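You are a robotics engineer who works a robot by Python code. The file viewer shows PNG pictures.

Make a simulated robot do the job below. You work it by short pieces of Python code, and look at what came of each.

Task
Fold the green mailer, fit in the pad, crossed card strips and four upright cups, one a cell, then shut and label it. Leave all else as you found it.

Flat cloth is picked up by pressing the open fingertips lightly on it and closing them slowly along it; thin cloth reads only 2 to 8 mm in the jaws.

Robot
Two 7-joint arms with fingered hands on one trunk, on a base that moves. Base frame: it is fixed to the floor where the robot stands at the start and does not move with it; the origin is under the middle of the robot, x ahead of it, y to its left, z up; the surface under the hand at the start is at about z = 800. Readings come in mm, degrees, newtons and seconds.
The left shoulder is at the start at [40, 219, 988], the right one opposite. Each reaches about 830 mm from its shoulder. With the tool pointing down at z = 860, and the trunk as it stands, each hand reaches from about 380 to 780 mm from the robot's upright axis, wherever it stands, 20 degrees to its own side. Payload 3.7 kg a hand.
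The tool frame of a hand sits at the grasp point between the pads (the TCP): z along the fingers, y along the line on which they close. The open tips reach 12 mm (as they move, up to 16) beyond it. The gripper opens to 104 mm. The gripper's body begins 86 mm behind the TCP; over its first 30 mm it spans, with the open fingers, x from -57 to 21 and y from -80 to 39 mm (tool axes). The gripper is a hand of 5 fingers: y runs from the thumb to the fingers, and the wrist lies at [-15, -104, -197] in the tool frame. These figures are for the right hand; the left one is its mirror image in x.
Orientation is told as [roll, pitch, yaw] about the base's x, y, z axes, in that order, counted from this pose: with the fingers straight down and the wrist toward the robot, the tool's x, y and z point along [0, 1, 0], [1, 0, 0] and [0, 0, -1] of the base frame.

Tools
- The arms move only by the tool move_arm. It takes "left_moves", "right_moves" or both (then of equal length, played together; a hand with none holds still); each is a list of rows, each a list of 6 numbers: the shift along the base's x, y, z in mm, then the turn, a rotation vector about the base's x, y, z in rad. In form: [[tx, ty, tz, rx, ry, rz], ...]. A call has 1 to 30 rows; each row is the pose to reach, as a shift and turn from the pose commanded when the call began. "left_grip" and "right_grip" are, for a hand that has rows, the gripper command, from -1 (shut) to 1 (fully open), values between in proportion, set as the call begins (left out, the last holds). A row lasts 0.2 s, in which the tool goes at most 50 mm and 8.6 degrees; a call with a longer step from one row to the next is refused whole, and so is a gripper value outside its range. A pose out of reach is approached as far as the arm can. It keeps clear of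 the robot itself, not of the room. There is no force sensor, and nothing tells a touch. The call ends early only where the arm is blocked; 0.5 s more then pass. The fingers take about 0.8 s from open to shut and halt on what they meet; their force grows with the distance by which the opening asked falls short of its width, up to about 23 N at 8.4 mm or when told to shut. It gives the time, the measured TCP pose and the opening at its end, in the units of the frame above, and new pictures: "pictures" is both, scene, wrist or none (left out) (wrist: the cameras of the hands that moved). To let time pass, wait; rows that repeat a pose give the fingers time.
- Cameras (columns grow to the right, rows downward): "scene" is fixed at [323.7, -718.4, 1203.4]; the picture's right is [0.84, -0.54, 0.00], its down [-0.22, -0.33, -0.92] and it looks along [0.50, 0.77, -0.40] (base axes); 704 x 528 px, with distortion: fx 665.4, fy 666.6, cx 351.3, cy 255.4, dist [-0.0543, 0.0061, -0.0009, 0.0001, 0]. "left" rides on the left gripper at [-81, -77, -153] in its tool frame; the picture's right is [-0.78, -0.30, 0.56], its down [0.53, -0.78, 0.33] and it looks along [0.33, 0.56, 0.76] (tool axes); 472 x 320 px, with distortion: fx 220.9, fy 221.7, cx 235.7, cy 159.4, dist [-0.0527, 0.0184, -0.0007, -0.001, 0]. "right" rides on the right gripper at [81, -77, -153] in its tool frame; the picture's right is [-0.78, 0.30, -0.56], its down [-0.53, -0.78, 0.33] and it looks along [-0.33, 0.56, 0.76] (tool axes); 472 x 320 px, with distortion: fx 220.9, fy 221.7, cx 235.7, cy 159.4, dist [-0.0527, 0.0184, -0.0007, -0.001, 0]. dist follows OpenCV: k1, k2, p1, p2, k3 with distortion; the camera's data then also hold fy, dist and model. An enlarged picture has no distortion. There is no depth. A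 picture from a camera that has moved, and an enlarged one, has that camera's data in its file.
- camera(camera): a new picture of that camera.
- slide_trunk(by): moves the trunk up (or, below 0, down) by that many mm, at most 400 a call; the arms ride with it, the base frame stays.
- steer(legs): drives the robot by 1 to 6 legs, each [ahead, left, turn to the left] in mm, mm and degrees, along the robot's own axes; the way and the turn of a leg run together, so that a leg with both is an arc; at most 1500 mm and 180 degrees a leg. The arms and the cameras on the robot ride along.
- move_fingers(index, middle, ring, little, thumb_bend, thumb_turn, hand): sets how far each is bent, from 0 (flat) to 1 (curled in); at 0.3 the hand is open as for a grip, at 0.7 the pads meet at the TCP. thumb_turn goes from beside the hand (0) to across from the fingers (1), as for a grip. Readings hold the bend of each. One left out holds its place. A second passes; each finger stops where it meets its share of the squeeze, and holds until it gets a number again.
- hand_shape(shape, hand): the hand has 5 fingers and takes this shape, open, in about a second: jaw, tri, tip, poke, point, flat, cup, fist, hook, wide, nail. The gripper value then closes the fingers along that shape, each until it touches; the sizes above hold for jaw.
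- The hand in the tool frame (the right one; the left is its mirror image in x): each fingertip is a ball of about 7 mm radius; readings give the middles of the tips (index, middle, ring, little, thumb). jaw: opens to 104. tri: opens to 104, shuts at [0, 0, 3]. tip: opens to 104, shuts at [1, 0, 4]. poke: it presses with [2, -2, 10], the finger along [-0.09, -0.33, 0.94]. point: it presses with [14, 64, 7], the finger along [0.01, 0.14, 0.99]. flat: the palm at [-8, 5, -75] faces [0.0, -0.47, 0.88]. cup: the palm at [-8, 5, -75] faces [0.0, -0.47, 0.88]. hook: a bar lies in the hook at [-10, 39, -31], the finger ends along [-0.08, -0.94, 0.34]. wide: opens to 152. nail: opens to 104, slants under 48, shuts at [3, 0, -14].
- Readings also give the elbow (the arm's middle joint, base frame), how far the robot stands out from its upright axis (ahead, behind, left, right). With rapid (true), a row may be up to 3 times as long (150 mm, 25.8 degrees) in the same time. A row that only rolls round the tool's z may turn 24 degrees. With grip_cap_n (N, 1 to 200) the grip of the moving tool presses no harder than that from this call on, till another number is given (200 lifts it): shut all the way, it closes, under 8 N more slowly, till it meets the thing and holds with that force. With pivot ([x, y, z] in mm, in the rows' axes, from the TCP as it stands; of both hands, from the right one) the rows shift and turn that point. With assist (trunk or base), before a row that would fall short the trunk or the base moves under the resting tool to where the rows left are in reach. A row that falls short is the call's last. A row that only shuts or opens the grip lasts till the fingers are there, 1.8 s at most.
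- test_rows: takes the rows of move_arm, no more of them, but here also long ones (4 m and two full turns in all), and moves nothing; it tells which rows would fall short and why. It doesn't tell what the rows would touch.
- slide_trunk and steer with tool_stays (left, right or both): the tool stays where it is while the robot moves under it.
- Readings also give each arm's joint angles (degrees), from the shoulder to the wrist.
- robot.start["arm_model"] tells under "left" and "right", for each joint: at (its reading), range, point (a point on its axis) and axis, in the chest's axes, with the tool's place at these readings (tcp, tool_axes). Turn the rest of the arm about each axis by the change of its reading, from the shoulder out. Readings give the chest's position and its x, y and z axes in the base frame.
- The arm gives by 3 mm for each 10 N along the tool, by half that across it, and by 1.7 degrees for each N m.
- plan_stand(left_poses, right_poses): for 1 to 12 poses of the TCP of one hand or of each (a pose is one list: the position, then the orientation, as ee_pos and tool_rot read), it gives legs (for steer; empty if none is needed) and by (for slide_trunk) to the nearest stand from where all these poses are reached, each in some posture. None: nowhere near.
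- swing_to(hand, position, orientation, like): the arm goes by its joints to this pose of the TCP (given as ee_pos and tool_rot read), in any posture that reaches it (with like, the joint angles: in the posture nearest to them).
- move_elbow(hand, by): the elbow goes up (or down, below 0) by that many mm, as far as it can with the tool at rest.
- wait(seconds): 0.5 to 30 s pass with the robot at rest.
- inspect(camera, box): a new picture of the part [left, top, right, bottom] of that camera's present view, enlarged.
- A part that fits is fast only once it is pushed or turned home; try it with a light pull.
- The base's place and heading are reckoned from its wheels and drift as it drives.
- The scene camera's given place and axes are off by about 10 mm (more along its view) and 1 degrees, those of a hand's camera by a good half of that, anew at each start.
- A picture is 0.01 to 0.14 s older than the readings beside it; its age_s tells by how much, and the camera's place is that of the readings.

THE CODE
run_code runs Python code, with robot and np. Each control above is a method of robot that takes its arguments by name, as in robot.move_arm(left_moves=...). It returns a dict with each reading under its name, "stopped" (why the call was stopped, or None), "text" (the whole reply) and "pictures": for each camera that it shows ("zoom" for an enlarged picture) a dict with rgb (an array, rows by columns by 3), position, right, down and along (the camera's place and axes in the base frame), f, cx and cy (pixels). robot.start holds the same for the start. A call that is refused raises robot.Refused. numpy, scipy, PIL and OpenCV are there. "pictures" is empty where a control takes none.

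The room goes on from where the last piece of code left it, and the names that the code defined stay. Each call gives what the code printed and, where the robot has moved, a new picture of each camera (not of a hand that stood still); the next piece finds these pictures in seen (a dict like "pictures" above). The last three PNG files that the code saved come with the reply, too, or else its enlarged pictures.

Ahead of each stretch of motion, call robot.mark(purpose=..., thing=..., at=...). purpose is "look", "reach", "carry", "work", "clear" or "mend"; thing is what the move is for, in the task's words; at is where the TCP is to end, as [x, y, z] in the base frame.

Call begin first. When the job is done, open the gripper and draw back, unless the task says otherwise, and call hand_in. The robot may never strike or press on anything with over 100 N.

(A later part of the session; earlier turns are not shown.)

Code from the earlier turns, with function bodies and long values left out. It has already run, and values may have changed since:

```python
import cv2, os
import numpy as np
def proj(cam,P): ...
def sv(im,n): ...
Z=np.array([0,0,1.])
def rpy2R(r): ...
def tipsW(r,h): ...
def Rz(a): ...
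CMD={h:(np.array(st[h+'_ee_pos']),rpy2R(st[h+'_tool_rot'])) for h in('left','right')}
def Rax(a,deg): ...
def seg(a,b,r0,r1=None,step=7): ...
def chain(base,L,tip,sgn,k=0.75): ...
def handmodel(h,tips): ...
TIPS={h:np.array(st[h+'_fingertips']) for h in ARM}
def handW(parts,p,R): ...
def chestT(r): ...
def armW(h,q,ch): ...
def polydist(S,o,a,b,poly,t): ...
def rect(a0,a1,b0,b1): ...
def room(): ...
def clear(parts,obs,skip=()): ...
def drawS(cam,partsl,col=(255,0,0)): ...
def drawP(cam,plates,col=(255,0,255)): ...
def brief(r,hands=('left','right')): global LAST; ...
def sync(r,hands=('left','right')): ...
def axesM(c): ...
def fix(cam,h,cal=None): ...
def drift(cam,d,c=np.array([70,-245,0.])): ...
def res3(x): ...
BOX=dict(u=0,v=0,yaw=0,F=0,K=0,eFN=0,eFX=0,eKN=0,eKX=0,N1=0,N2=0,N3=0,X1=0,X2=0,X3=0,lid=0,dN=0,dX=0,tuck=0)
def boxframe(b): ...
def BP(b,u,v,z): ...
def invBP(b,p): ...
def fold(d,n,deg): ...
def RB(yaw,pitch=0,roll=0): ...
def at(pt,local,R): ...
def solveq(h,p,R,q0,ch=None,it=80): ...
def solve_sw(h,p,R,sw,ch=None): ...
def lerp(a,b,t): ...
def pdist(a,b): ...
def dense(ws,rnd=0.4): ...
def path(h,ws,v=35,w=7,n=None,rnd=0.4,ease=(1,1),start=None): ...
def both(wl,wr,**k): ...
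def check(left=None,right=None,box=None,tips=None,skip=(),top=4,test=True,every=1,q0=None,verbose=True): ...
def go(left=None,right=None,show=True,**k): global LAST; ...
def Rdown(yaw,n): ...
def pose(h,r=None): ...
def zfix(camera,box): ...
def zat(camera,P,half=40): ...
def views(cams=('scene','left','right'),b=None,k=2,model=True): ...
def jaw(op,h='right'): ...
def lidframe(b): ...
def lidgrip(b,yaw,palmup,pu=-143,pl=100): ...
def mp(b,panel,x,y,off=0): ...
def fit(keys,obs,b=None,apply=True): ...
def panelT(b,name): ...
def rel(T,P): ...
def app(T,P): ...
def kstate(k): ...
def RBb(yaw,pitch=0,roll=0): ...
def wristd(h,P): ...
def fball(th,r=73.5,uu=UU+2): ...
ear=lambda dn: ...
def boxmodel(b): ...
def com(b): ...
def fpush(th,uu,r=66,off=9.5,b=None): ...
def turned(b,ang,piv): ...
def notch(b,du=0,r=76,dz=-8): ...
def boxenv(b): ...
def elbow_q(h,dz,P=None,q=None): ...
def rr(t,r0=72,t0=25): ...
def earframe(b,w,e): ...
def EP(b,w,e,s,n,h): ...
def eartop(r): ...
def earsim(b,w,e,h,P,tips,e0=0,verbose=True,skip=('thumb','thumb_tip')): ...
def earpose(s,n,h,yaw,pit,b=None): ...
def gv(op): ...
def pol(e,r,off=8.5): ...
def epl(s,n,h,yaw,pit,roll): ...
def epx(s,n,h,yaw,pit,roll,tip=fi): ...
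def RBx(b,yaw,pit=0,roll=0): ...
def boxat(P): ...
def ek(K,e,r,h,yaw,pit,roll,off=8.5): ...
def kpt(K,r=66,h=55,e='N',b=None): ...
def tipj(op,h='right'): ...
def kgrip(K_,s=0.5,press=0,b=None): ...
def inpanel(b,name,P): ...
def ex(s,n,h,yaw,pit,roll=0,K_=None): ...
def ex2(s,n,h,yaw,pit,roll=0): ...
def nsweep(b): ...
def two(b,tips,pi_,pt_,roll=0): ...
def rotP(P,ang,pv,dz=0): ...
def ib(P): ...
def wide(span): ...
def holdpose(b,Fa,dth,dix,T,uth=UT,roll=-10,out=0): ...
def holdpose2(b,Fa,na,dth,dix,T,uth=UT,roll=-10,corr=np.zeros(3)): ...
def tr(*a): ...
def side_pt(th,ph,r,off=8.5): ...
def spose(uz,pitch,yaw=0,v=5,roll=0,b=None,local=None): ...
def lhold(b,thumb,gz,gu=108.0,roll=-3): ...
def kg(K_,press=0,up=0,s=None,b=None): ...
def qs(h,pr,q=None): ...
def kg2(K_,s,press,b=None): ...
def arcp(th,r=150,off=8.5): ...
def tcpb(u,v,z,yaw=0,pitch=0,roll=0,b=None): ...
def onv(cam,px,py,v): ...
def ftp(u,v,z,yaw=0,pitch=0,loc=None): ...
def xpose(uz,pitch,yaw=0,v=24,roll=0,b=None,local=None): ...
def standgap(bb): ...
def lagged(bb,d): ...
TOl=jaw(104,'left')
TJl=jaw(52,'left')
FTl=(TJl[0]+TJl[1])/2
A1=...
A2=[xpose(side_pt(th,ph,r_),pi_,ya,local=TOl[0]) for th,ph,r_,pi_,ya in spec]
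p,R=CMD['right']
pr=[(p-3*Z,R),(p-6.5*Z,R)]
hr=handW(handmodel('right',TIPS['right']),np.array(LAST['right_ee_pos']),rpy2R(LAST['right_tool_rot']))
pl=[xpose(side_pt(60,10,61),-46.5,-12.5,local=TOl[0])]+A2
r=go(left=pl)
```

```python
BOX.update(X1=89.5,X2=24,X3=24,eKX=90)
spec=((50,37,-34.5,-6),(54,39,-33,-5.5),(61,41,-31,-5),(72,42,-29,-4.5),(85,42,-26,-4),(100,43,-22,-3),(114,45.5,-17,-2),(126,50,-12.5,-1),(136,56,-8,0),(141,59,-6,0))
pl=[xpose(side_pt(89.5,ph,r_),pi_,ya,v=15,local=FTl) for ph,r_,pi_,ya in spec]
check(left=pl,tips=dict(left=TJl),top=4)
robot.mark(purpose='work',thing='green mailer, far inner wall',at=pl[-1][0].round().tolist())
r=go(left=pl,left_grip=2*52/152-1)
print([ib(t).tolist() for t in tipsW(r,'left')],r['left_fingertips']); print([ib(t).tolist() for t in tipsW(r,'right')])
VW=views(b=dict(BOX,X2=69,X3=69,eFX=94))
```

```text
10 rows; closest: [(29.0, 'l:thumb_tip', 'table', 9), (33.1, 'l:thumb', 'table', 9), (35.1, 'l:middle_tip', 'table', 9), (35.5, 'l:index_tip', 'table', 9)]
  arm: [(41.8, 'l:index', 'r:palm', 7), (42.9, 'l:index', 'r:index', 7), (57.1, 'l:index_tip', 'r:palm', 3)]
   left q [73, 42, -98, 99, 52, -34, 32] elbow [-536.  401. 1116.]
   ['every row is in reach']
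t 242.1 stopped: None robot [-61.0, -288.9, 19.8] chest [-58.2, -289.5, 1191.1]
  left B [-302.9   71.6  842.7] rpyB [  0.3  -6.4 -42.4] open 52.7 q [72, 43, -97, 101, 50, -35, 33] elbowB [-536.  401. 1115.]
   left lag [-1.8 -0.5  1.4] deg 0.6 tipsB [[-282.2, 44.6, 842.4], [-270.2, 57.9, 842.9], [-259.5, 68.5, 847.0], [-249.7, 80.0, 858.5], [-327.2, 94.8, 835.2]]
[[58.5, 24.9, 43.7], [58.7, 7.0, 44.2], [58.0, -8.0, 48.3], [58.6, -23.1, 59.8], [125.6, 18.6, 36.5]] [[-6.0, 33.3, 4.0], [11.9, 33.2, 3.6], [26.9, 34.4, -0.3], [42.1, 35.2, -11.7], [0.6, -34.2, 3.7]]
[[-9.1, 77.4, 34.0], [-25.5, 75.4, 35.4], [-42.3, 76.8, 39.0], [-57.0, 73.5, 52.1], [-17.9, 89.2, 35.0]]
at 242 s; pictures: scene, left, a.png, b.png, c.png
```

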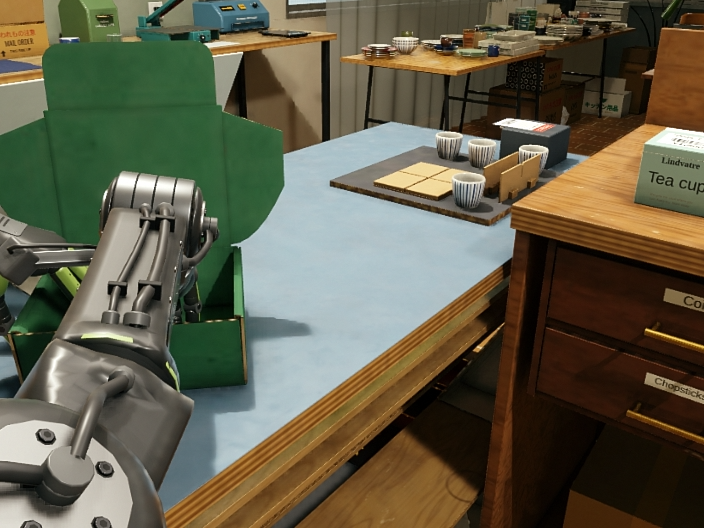

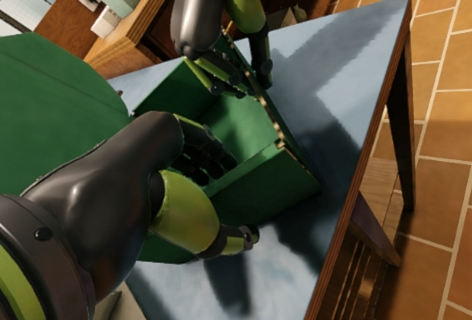

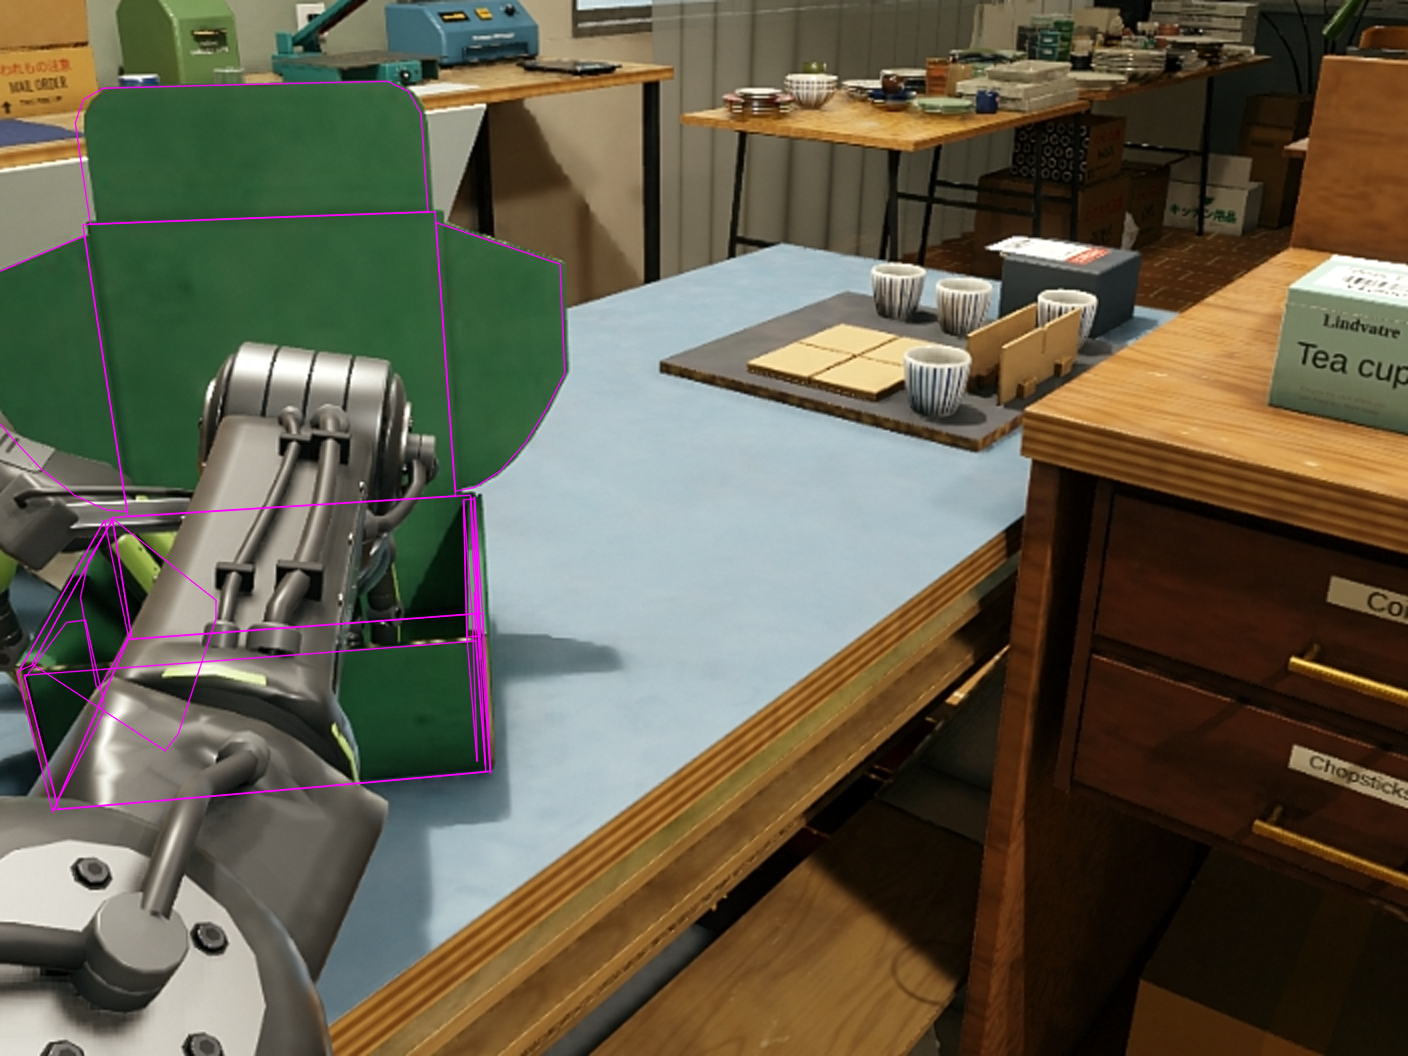

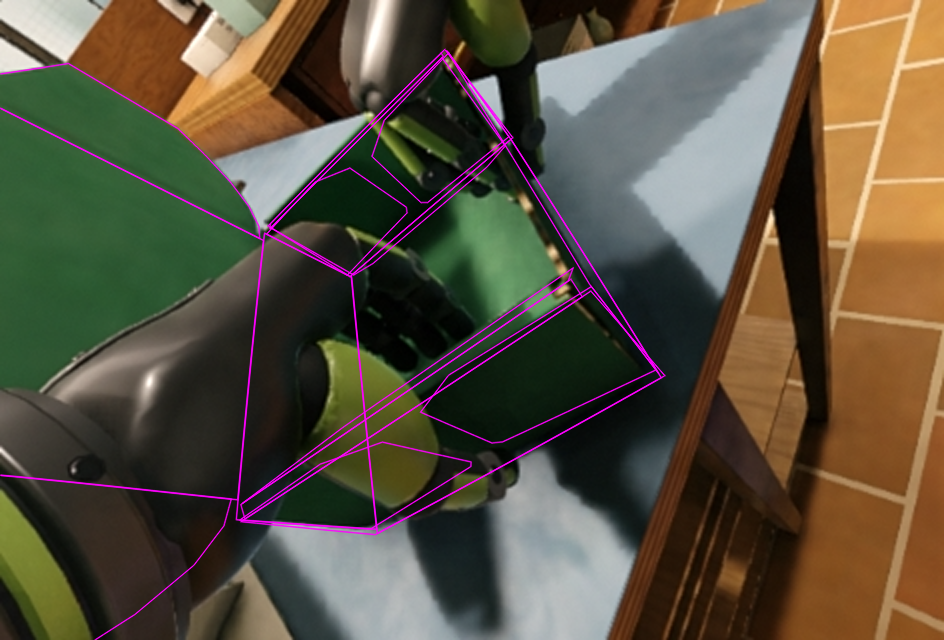

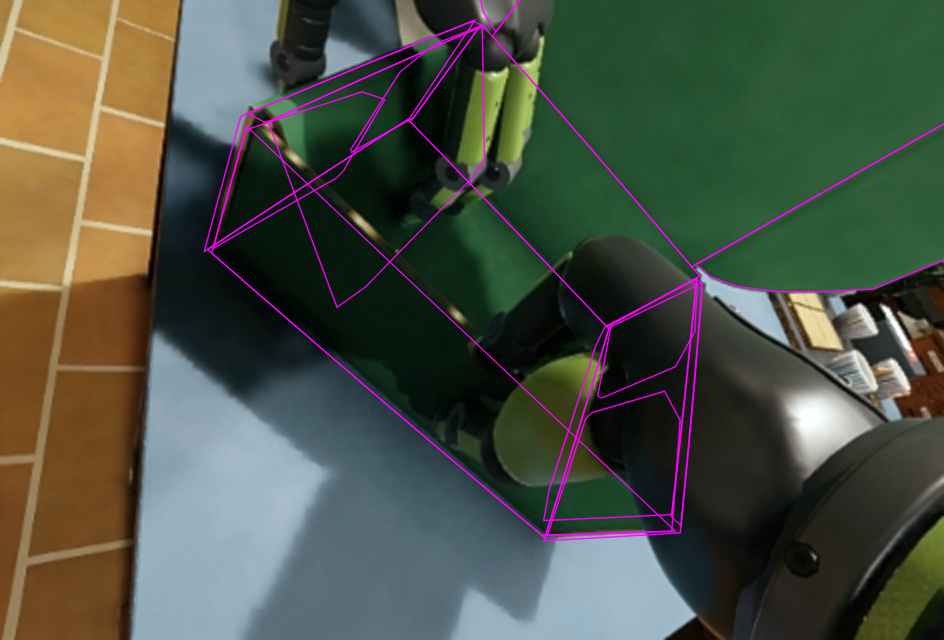

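```python
z1=zat('left',BP(BOX,95,75,70),45); z2=zat('right',BP(BOX,85,70,70),55); z3=zat('scene',BP(BOX,90,60,70),60)
sv(z1['rgb'],'a.png'); sv(z2['rgb'],'b.png'); sv(z3['rgb'],'c.png')
```

```text
at 242 s; pictures: a.png, b.png, c.png
```

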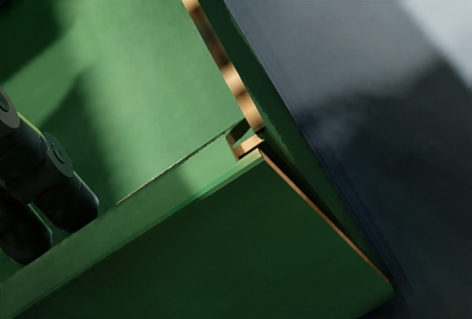

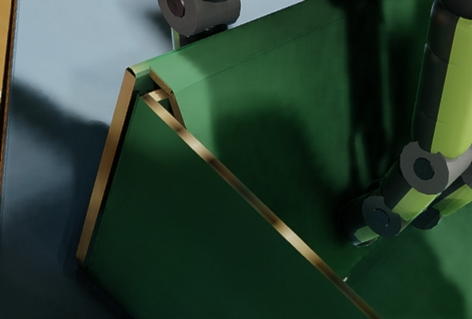

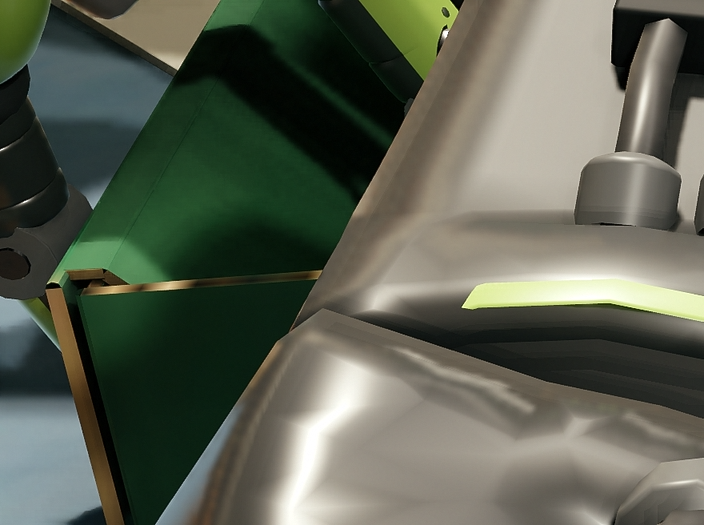

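```python
ws=[tcpb(97,17.5,36,180,-3),tcpb(103,17.5,31,180,-1),tcpb(106.5,17.5,29,180,0),tcpb(107.5,17.5,28.5,180,0)]
ws+=[ws[-1]]*4
pv=ws[-1][0]+ws[-1][1]@np.array([0,-2.,1.])
ws+=[at(pv,[0,-2.,1.],RB(BOX['yaw']+180,pi_,0)) for pi_ in (-2,-5,-8,-11,-13)]
ws+=[ws[-1]]*2
robot.mark(purpose='work',thing='green mailer, far inner wall',at=ws[-1][0].round().tolist())
r=go(left=ws,left_grip=-1)
print([ib(t).tolist() for t in tipsW(r,'left')],r['left_fingertips']); print([ib(t).tolist() for t in tipsW(r,'right')])
z1=zat('left',BP(BOX,95,75,70),45); z2=zat('right',BP(BOX,85,70,70),55); z3=zat('scene',BP(BOX,100,70,70),30)
sv(z1['rgb'],'a.png'); sv(z2['rgb'],'b.png'); sv(z3['rgb'],'c.png')
```

```text
t 245.6 stopped: None robot [-61.1, -288.9, 19.8] chest [-58.4, -288.0, 1192.1]
  left B [-313.6   83.8  826.8] rpyB [  0.  -12.9 -42.9] open 24.3 q [64, 48, -93, 103, 38, -27, 37] elbowB [-567.  422. 1090.]
   left lag [-0.3  0.3 -0.8] deg 0.2 tipsB [[-296.9, 59.4, 828.8], [-284.6, 72.5, 830.2], [-273.4, 85.1, 832.8], [-266.6, 97.3, 845.0], [-315.8, 85.9, 824.3]]
[[79.4, 24.1, 30.1], [79.2, 6.1, 31.5], [79.5, -10.7, 34.1], [82.8, -24.4, 46.3], [111.2, 17.3, 25.6]] [[-6.5, 28.6, 4.5], [11.5, 29.0, 3.2], [28.3, 29.2, 0.5], [41.9, 28.7, -12.1], [0.1, -3.5, 1.8]]
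[[-9.2, 77.2, 33.9], [-25.7, 75.4, 36.1], [-42.4, 76.7, 38.9], [-57.2, 73.4, 52.0], [-18.1, 89.0, 34.9]]
at 246 s; pictures: scene, left, a.png, b.png, c.png
```

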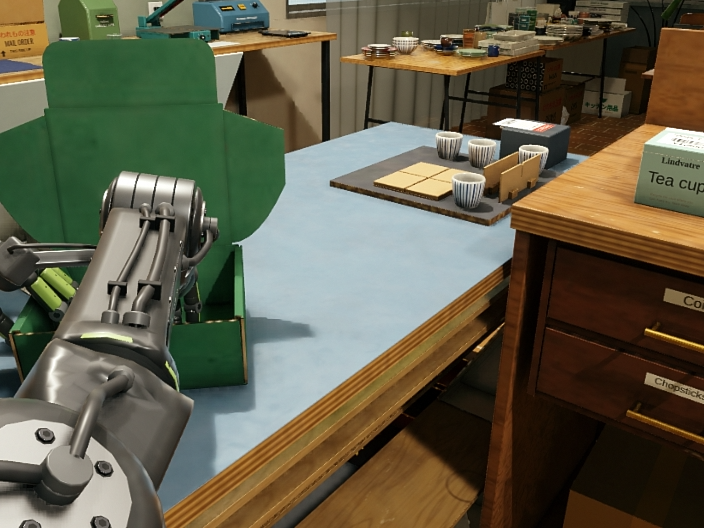

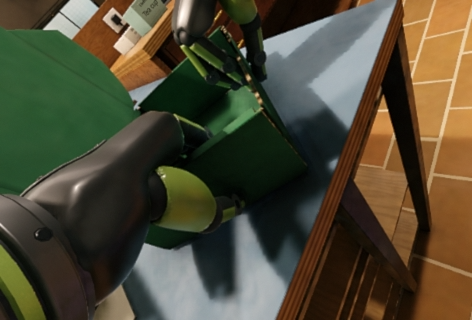

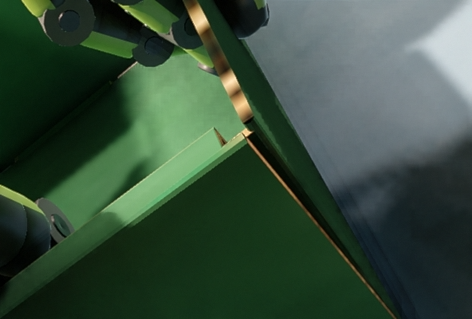

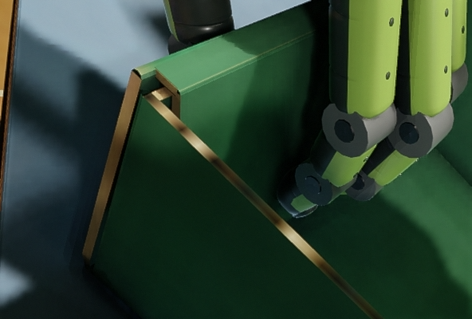

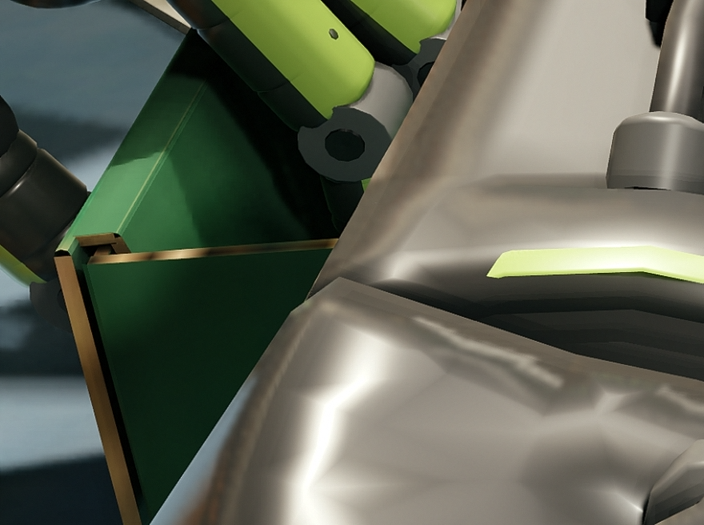

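```python
r=robot.wait(seconds=1.5); brief(r,['left'])
print([ib(t).tolist() for t in tipsW(r,'left')],r['left_fingertips'],r['left_bend'])
```

```text
t 247.2 stopped: None robot [-61.0, -288.9, 19.8] chest [-58.4, -288.0, 1192.1]
  left B [-313.4   83.9  827.2] rpyB [ -0.1 -13.  -42.9] open 22.8 q [64, 48, -93, 103, 38, -27, 37] elbowB [-568.  422. 1094.]
[[79.2, 23.9, 30.6], [79.2, 6.0, 31.3], [79.5, -9.7, 34.5], [82.6, -24.5, 46.7], [111.1, 17.2, 26.0]] [[-6.5, 28.6, 4.5], [11.4, 28.7, 3.7], [27.1, 29.1, 0.5], [41.9, 28.7, -12.1], [0.1, -3.5, 1.8]] [0.54, 0.54, 0.54, 0.55, 0.74, 1.0]
at 247 s; pictures: scene
```

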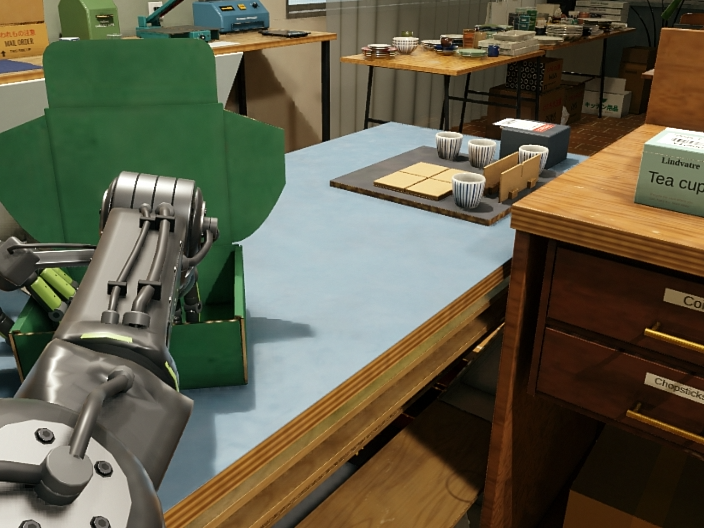

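```python
o,a,c=boxframe(BOX); p,R=CMD['left']; pr_,Rr_=CMD['right']
ws=[(p-1.5*a+1*Z,R),(p-3*a+2.5*Z,R),(p-4*a+4*Z,R)]; ws+=[ws[-1]]*3
robot.mark(purpose='work',thing='green mailer, far inner wall',at=ws[-1][0].round().tolist())
r=go(left=ws,right=[(pr_-1.5*Z+1.5*c,Rr_)])
print([ib(t).tolist() for t in tipsW(r,'left')],r['left_fingertips'],r['left_bend']); print([ib(t).tolist() for t in tipsW(r,'right')])
z1=zat('left',BP(BOX,95,75,70),45); z2=zat('right',BP(BOX,85,70,70),55); z3=zat('scene',BP(BOX,100,70,70),30)
sv(z1['rgb'],'a.png'); sv(z2['rgb'],'b.png'); sv(z3['rgb'],'c.png')
```

```text
t 248.6 stopped: None robot [-61.0, -288.9, 19.8] chest [-58.2, -287.6, 1192.1]
  left B [-311.2   82.2  831.1] rpyB [  0.  -12.9 -42.9] open 21.8 q [64, 48, -93, 103, 38, -28, 37] elbowB [-568.  423. 1090.]
  right B [-265.5  -50.6  837.8] rpyB [-0.5 -4.3 58.4] open 0.0 q [51, 25, -59, 81, 64, -54, -16] elbowB [-534. -357. 1016.]
   left lag [-0.8  1.5 -0.5] deg 0.2 tipsB [[-296.4, 59.5, 832.8], [-284.1, 70.9, 835.0], [-272.8, 84.5, 837.8], [-264.2, 95.7, 849.3], [-314.1, 84.9, 828.2]]
   right lag [4.1 0.7 8.1] deg 0.7 tipsB [[-268.3, -42.8, 833.2], [-254.5, -53.3, 836.4], [-244.1, -67.0, 839.6], [-229.9, -73.0, 851.3], [-269.1, -57.8, 834.1]]
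[[79.0, 23.6, 34.1], [77.7, 6.9, 36.3], [78.7, -10.7, 39.1], [79.9, -24.8, 50.6], [109.3, 17.0, 29.5]] [[-6.5, 26.1, 4.2], [10.2, 27.8, 2.4], [27.8, 27.4, -0.6], [41.9, 28.7, -12.1], [0.0, -4.5, 1.9]] [0.55, 0.54, 0.54, 0.56, 0.74, 1.0]
[[-11.0, 79.7, 34.5], [-28.3, 78.1, 37.7], [-45.2, 81.1, 40.9], [-59.7, 75.8, 52.6], [-20.6, 91.3, 35.4]]
at 249 s; pictures: scene, a.png, b.png, c.png
```

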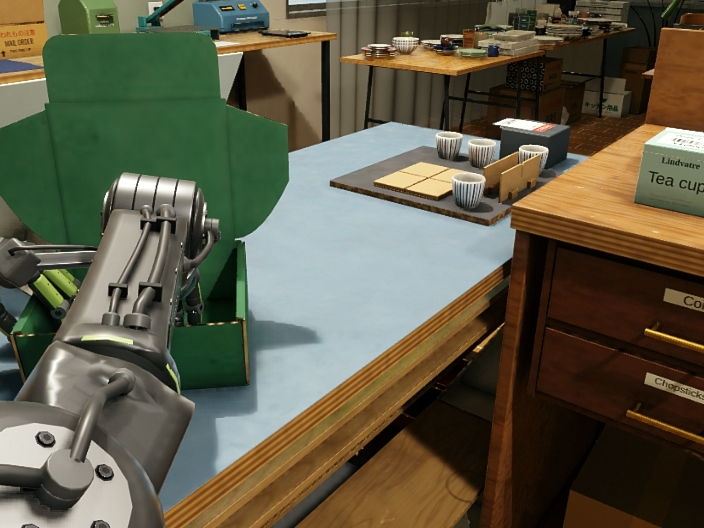

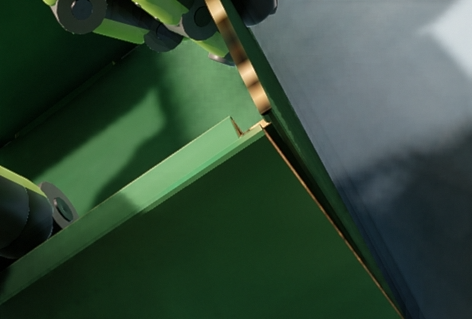

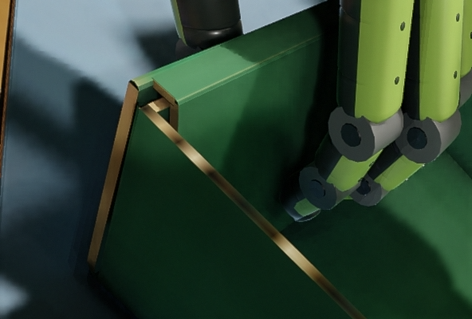

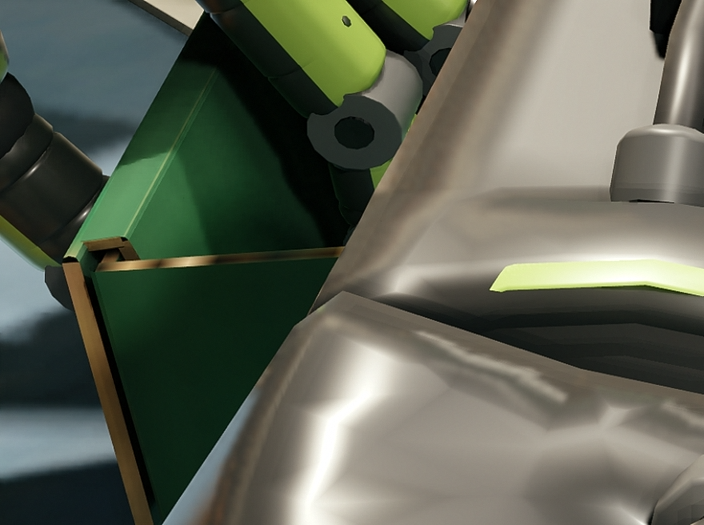

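```python
ws=[tcpb(102,17.5,29,180,-7),tcpb(101,17.5,26,180,-1),tcpb(100.5,17.5,25,180,3)]
robot.mark(purpose='mend',thing='green mailer, far inner wall',at=ws[-1][0].round().tolist())
r=go(left=ws,left_grip=2*36/152-1)
print([ib(t).tolist() for t in tipsW(r,'left')],r['left_fingertips'],r['left_bend']); print([ib(t).tolist() for t in tipsW(r,'right')])
VW=views(b=dict(BOX,X2=80,X3=80,eFX=92,F=89.5))
```

```text
t 249.8 stopped: None robot [-60.9, -289.0, 19.8] chest [-55.2, -288.9, 1190.3]
  left B [-307.9   77.1  823.2] rpyB [  0.2   2.7 -42.5] open 50.0 q [76, 39, -102, 96, 60, -39, 28] elbowB [-523.  384. 1126.]
   left lag [ 0.2 -1.4 -0.5] deg 0.4 tipsB [[-285.0, 48.9, 818.1], [-274.2, 60.6, 817.4], [-266.3, 75.5, 821.5], [-258.3, 88.9, 834.4], [-328.1, 95.8, 822.8]]
[[63.5, 23.6, 19.4], [63.5, 7.7, 18.7], [67.7, -8.6, 22.8], [71.0, -23.8, 35.7], [127.0, 18.4, 24.1]] [[-5.3, 36.1, 3.4], [10.6, 36.2, 4.1], [26.9, 31.8, 0.3], [42.2, 28.0, -12.4], [0.1, -27.5, 1.7]] [0.47, 0.48, 0.51, 0.56, 0.54, 1.0]
[[-10.9, 79.8, 34.5], [-28.2, 78.1, 37.7], [-45.1, 81.0, 40.9], [-59.6, 75.8, 52.6], [-20.5, 91.3, 35.4]]
at 250 s; pictures: scene, left, a.png, b.png, c.png
```

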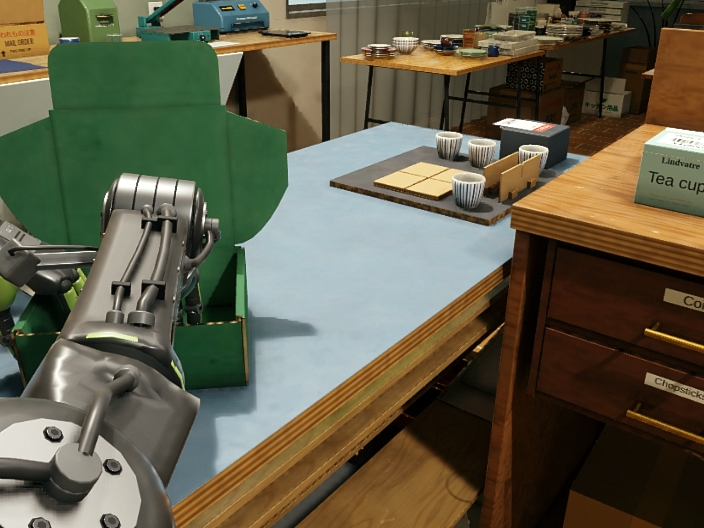

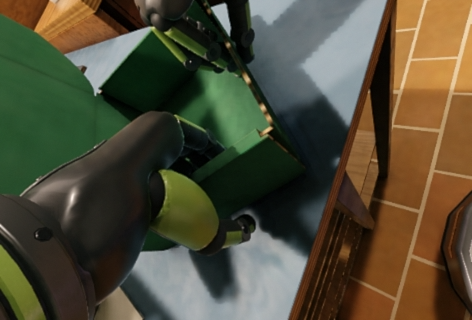

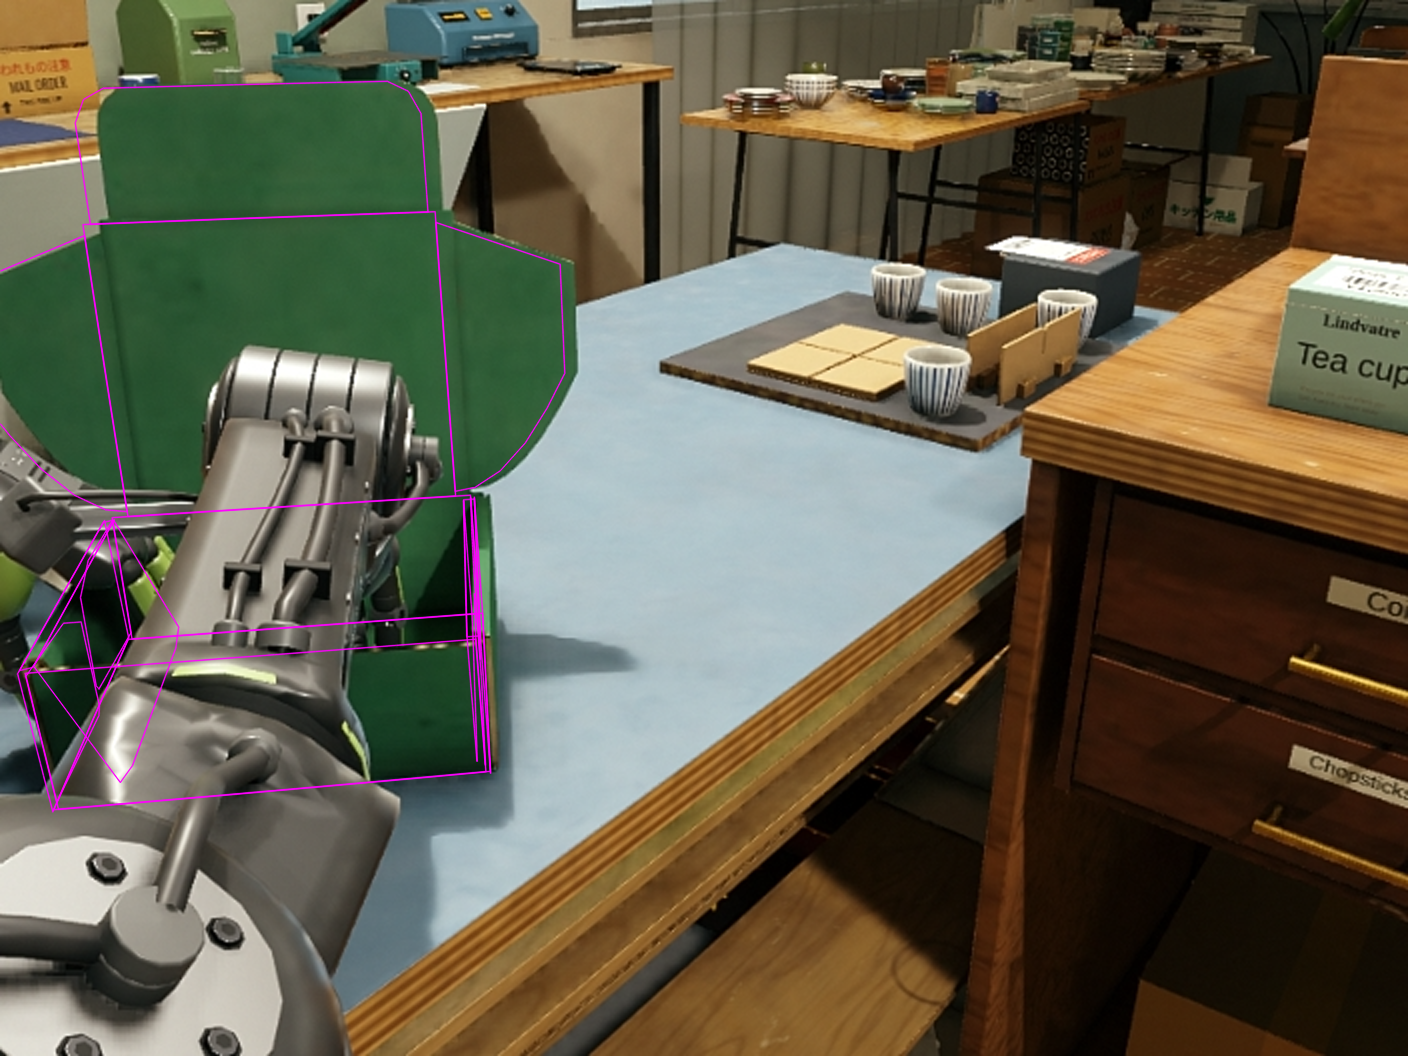

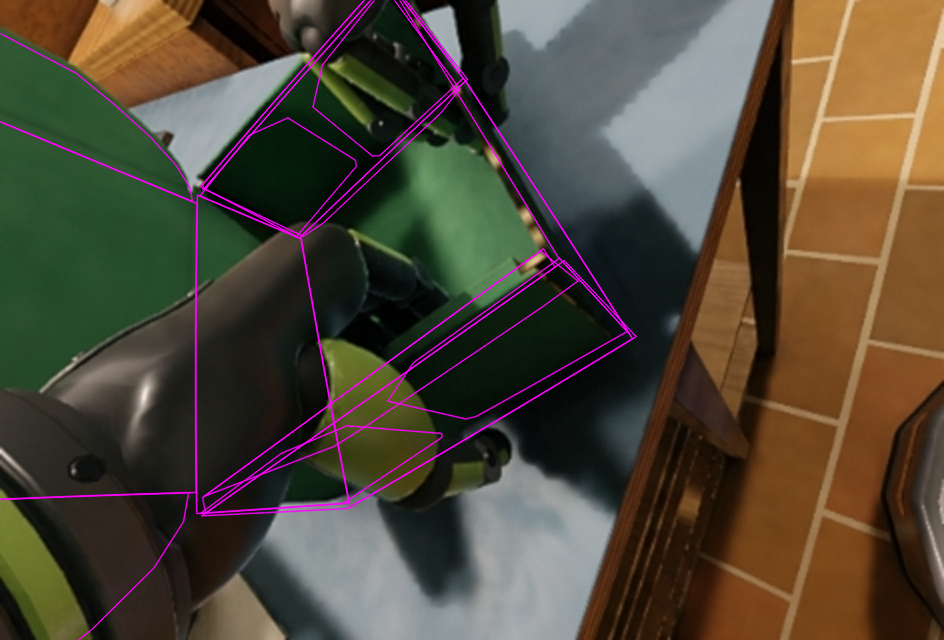

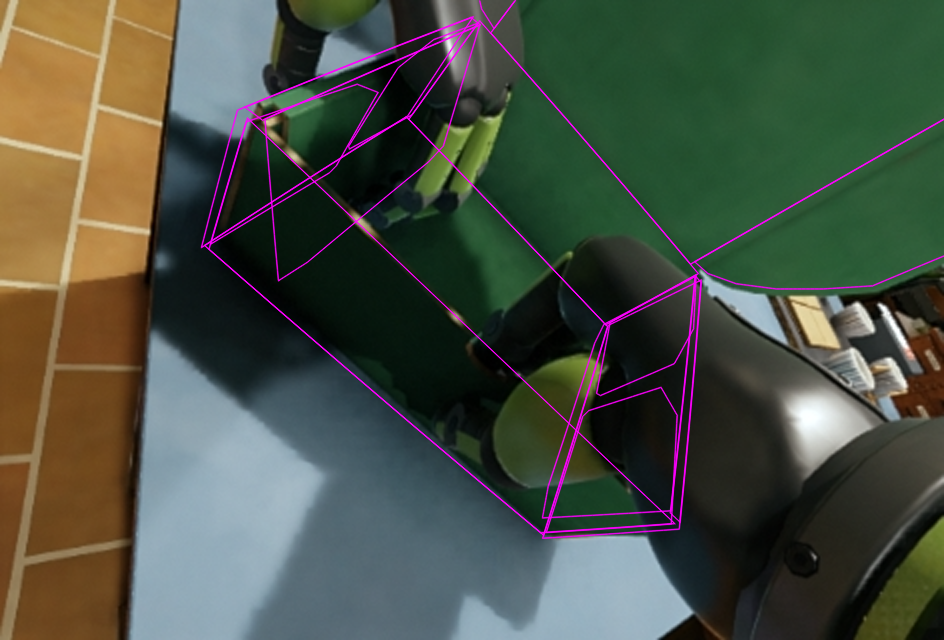

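```python
S,L,Rr=VW['scene'],VW['left'],VW['right']
obs=[(S,2,(496,769),('N1',-1,88,-1.5)),(S,2,(451,212),('lid',-96,170,0)),(S,2,(101,222),('lid',96,170,0)),(S,2,(24,668),('X1',78.7,88,0)),
(Rr,2,(256,105),('X1',78.7,88,0)),(Rr,2,(220,236),('X1',0,88,0)),(L,2,(549,265),('X1',78.7,88,0)),(L,2,(612,332),('X1',0,88,0))]
b=fit(['u','v','yaw','K','X1'],obs,apply=False)
print([np.round(invBP(b,t),1).tolist() for t in tipsW(LAST,'left')])
```

```text
{'u': -215.5, 'v': 22.2, 'yaw': 135.8, 'K': 85.1, 'X1': 87.9} res mm [2.5 1.  0.4 1.  0.4 3.7 2.8 3.4]
[[68.4, 29.3, 19.4], [68.8, 13.4, 18.7], [73.5, -2.7, 22.8], [77.2, -17.9, 35.7], [132.0, 25.8, 24.1]]
at 250 s; pictures: none, as the robot has not moved
```

```python
BOX.update({k:b[k] for k in ('u','v','yaw','K')}); BOX.update(F=89.5,X1=89,X2=83,X3=83,eFX=92)
P=tcpb(104,24,26,180,3)
robot.mark(purpose='work',thing='green mailer, far inner wall',at=P[0].round().tolist())
r=go(left=[P]*9,left_grip=-1)
print([ib(t).tolist() for t in tipsW(r,'left')],r['left_fingertips'],r['left_bend']); print([ib(t).tolist() for t in tipsW(r,'right')])
```

```text
t 252.8 stopped: None robot [-61.1, -288.9, 19.8] chest [-56.7, -288.7, 1190.0]
  left B [-308.6   79.4  823.3] rpyB [  0.1   2.9 -43.9] open 16.1 q [77, 39, -102, 96, 62, -39, 25] elbowB [-520.  386. 1128.]
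   left lag [-1.9  1.8 -1.4] deg 0.3 tipsB [[-302.9, 65.4, 820.7], [-288.7, 75.6, 820.1], [-278.3, 88.6, 823.7], [-266.7, 97.7, 834.4], [-313.0, 83.1, 823.5]]
[[92.8, 30.0, 22.0], [89.7, 12.8, 21.4], [91.3, -3.8, 25.0], [89.4, -18.4, 35.7], [112.3, 24.4, 24.8]] [[-6.1, 13.9, 1.9], [11.1, 17.1, 2.4], [27.7, 15.4, -1.1], [42.3, 16.9, -11.9], [-0.4, -5.7, 0.1]] [0.66, 0.65, 0.64, 0.65, 0.67, 1.0]
[[-9.2, 83.5, 33.5], [-27.2, 82.7, 36.6], [-44.1, 84.5, 39.7], [-57.7, 78.3, 51.6], [-18.7, 95.0, 34.7]]
at 253 s; pictures: scene, left
```

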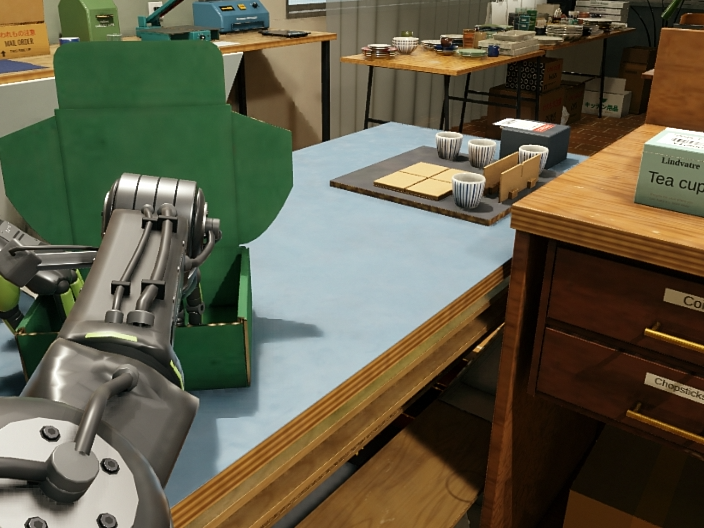

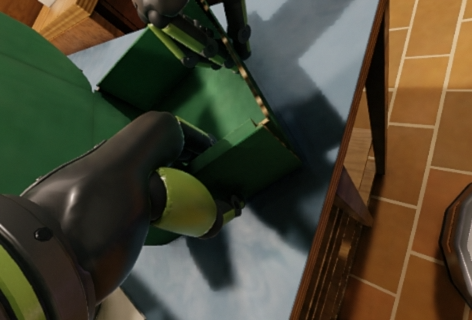

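```python
z1=zat('left',BP(BOX,100,80,78),30); z2=zat('right',BP(BOX,100,80,75),25); z3=zat('scene',BP(BOX,100,80,70),30)
sv(z2['rgb'],'a.png'); sv(z3['rgb'],'b.png'); z4=zat('scene',BP(BOX,-100,80,70),30); sv(z4['rgb'],'c.png')
```

```text
at 253 s; pictures: a.png, b.png, c.png
```

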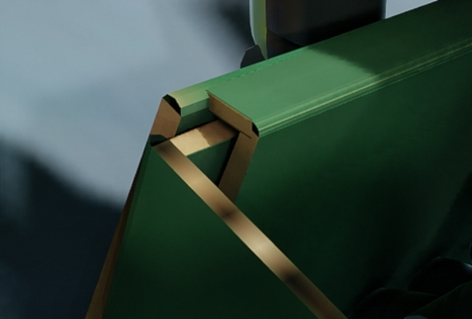

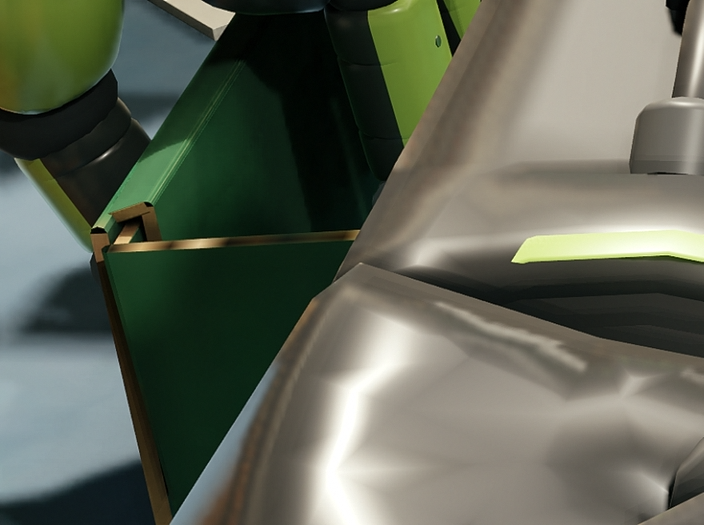

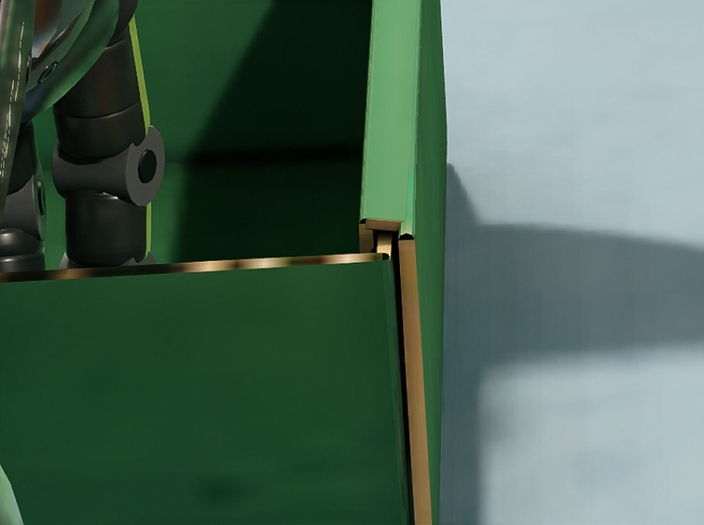

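```python
loc=[0,5.5,1.]; p,R=CMD['left']; pv=p+R@loc
ws=[at(pv-dz*Z,loc,RB(BOX['yaw']+180,pi_,0)) for pi_,dz in ((5,3),(8,6),(11,8.5))]; ws+=[ws[-1]]
robot.mark(purpose='work',thing='green mailer, far inner wall',at=ws[-1][0].round().tolist())
r=go(left=ws)
print([ib(t).tolist() for t in tipsW(r,'left')],r['left_fingertips'],r['left_bend'])
z2=zat('right',BP(BOX,100,80,75),25); z3=zat('scene',BP(BOX,100,80,70),30)
sv(z2['rgb'],'a.png'); sv(z3['rgb'],'b.png'); z4=zat('left',BP(BOX,-100,0,5),80); sv(z4['rgb'],'c.png')
```

```text
t 254.2 stopped: None robot [-61.0, -288.9, 19.8] chest [-58.8, -289.0, 1190.7]
  left B [-307.3   79.2  821.3] rpyB [  0.2  10.8 -44. ] open 14.3 q [79, 34, -103, 90, 71, -46, 20] elbowB [-501.  362. 1135.]
   left lag [-0.8  1.8  4.4] deg 0.3 tipsB [[-302.8, 66.0, 816.6], [-290.3, 76.7, 816.3], [-278.1, 89.9, 819.2], [-266.4, 96.9, 830.9], [-311.6, 83.3, 821.7]]
[[93.1, 29.5, 17.9], [91.6, 13.1, 17.6], [92.1, -4.9, 20.5], [88.6, -18.0, 32.2], [111.5, 23.3, 23.0]] [[-6.3, 13.1, 2.3], [10.1, 14.6, 2.3], [28.1, 13.7, -0.4], [41.3, 15.0, -12.5], [0.0, -5.9, 0.7]] [0.68, 0.66, 0.66, 0.66, 0.68, 1.0]
at 254 s; pictures: scene, left, a.png, b.png, c.png
```

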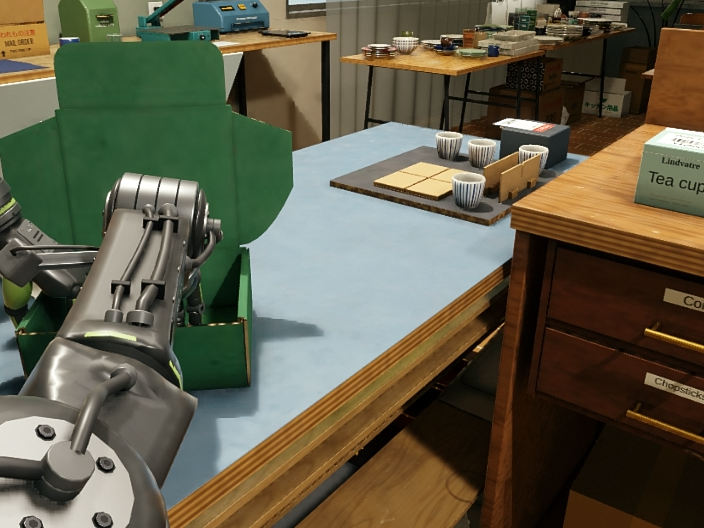

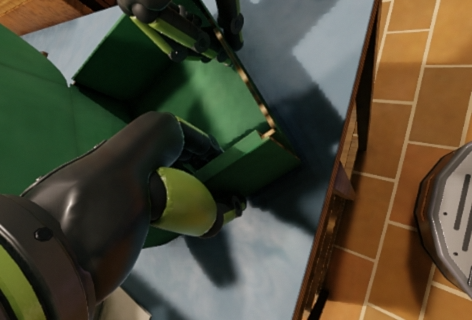

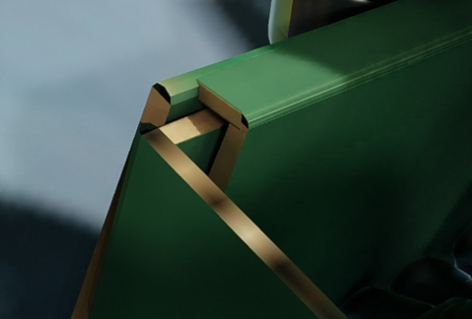

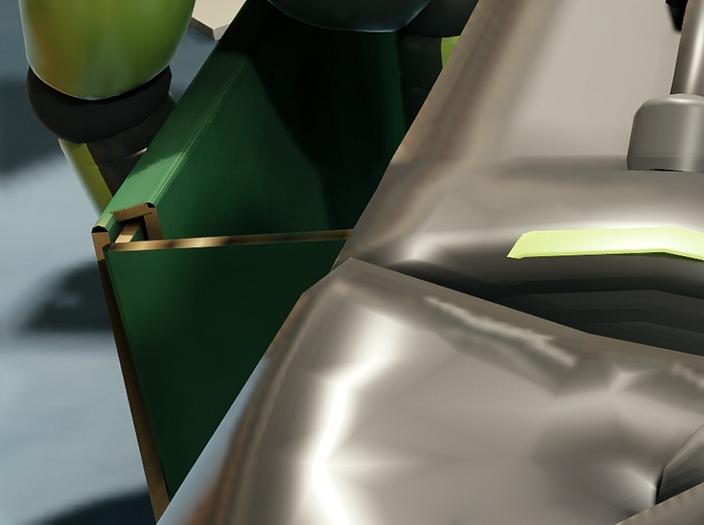

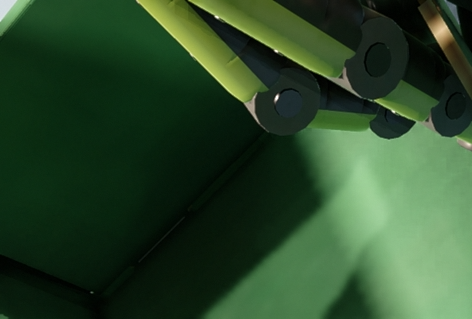

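```python
z4=zat('left',BP(BOX,-100,-46,4),25)
im=z4['rgb'].astype(float)/255; im=np.clip(im*4,0,1)**0.7; big=cv2.resize((im*255).astype(np.uint8),None,fx=2,fy=2,interpolation=cv2.INTER_CUBIC); sv(big,'a.png')
print(ib(z4['position']),z4['f'])
for z_ in (0,3,6): print(z_,(proj(z4,BP(BOX,-99.3,-46,z_))*2).round())
```

```text
[157.5 104.1 189.4] 1266.3
0 [504. 341.]
3 [484. 330.]
6 [463. 320.]
at 254 s; pictures: a.png
```

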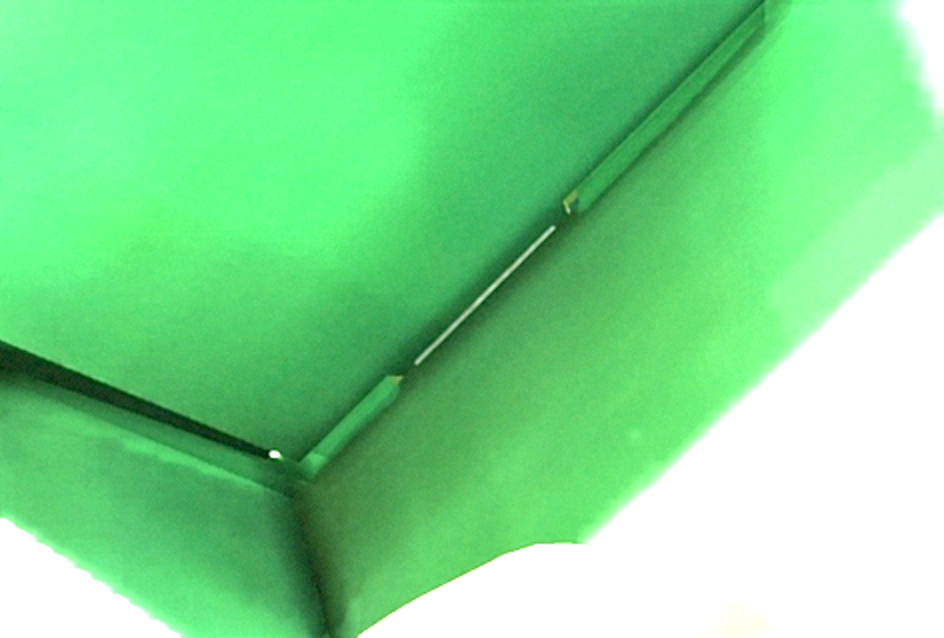

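```python
BOX.update(X1=90,X2=82,X3=98,eFX=90)
T44=jaw(44,'left'); f2l=(T44[0]+T44[1])/2
def ftl(u,v,z,pitch=0): return at(BP(BOX,u,v,z),f2l,RB(BOX['yaw']+180,pitch,0))
ws=[tcpb(105,24,27,180,8),tcpb(103,24,36,180,5)]
ws+=path('left',[ftl(74,18,98,0),ftl(99.5,12,103,-6),ftl(99.5,12,90,-7)],v=32,start=ws[-1],ease=(0,1))
ws+=[ftl(99.5,12,85,-7),ftl(99.5,12,81,-7)]
check(left=ws[2:],tips=dict(left=T44),box=BOX,top=3,skip=('X1','X2','X3','F','eFX','eKX'),test=False)
robot.mark(purpose='work',thing='green mailer, top of far side wall',at=ws[-1][0].round().tolist())
r=go(left=ws,left_grip=2*44/152-1)
print([ib(t).tolist() for t in tipsW(r,'left')],r['left_fingertips'],r['left_bend'])
z2=zat('right',BP(BOX,100,80,75),25); z3=zat('scene',BP(BOX,100,80,70),30)
sv(z2['rgb'],'a.png'); sv(z3['rgb'],'b.png'); z4=zat('left',BP(BOX,100,20,82),40); sv(z4['rgb'],'c.png')
```

```text
6 rows; closest: [(43.8, 'l:index', 'r:palm', 0), (44.8, 'l:index', 'r:index', 0), (52.5, 'l:middle_tip', 'base', 0)]
  arm: [(43.8, 'l:index', 'r:palm', 0), (44.8, 'l:index', 'r:index', 0), (69.2, 'l:wrist', 'dX', 1)]
   left q [78, 50, -99, 107, 58, -33, 27] elbow [-561.  433. 1144.]
t 256.2 stopped: None robot [-61.0, -288.9, 19.8] chest [-57.9, -289.3, 1187.1]
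  left B [-316.8  100.4  885.2] rpyB [ -0.1  -7.9 -44.2] open 43.5 q [79, 51, -99, 108, 58, -34, 28] elbowB [-561.  434. 1144.]
   left lag [ 1.1 -1.2  5.3] deg 0.9 tipsB [[-299.9, 75.3, 885.4], [-288.9, 86.7, 885.4], [-276.3, 99.9, 889.9], [-265.4, 109.7, 901.3], [-338.0, 120.7, 878.4]]
[[97.5, 20.8, 86.7], [97.6, 4.9, 86.7], [97.7, -13.3, 91.2], [96.8, -27.9, 102.6], [156.5, 14.9, 79.7]] [[-6.2, 29.4, 3.9], [9.7, 29.3, 3.8], [27.9, 29.8, -0.7], [42.5, 32.3, -11.8], [-0.3, -30.0, 2.7]] [0.53, 0.53, 0.53, 0.53, 0.54, 1.0]
at 256 s; pictures: scene, left, a.png, b.png, c.png
```

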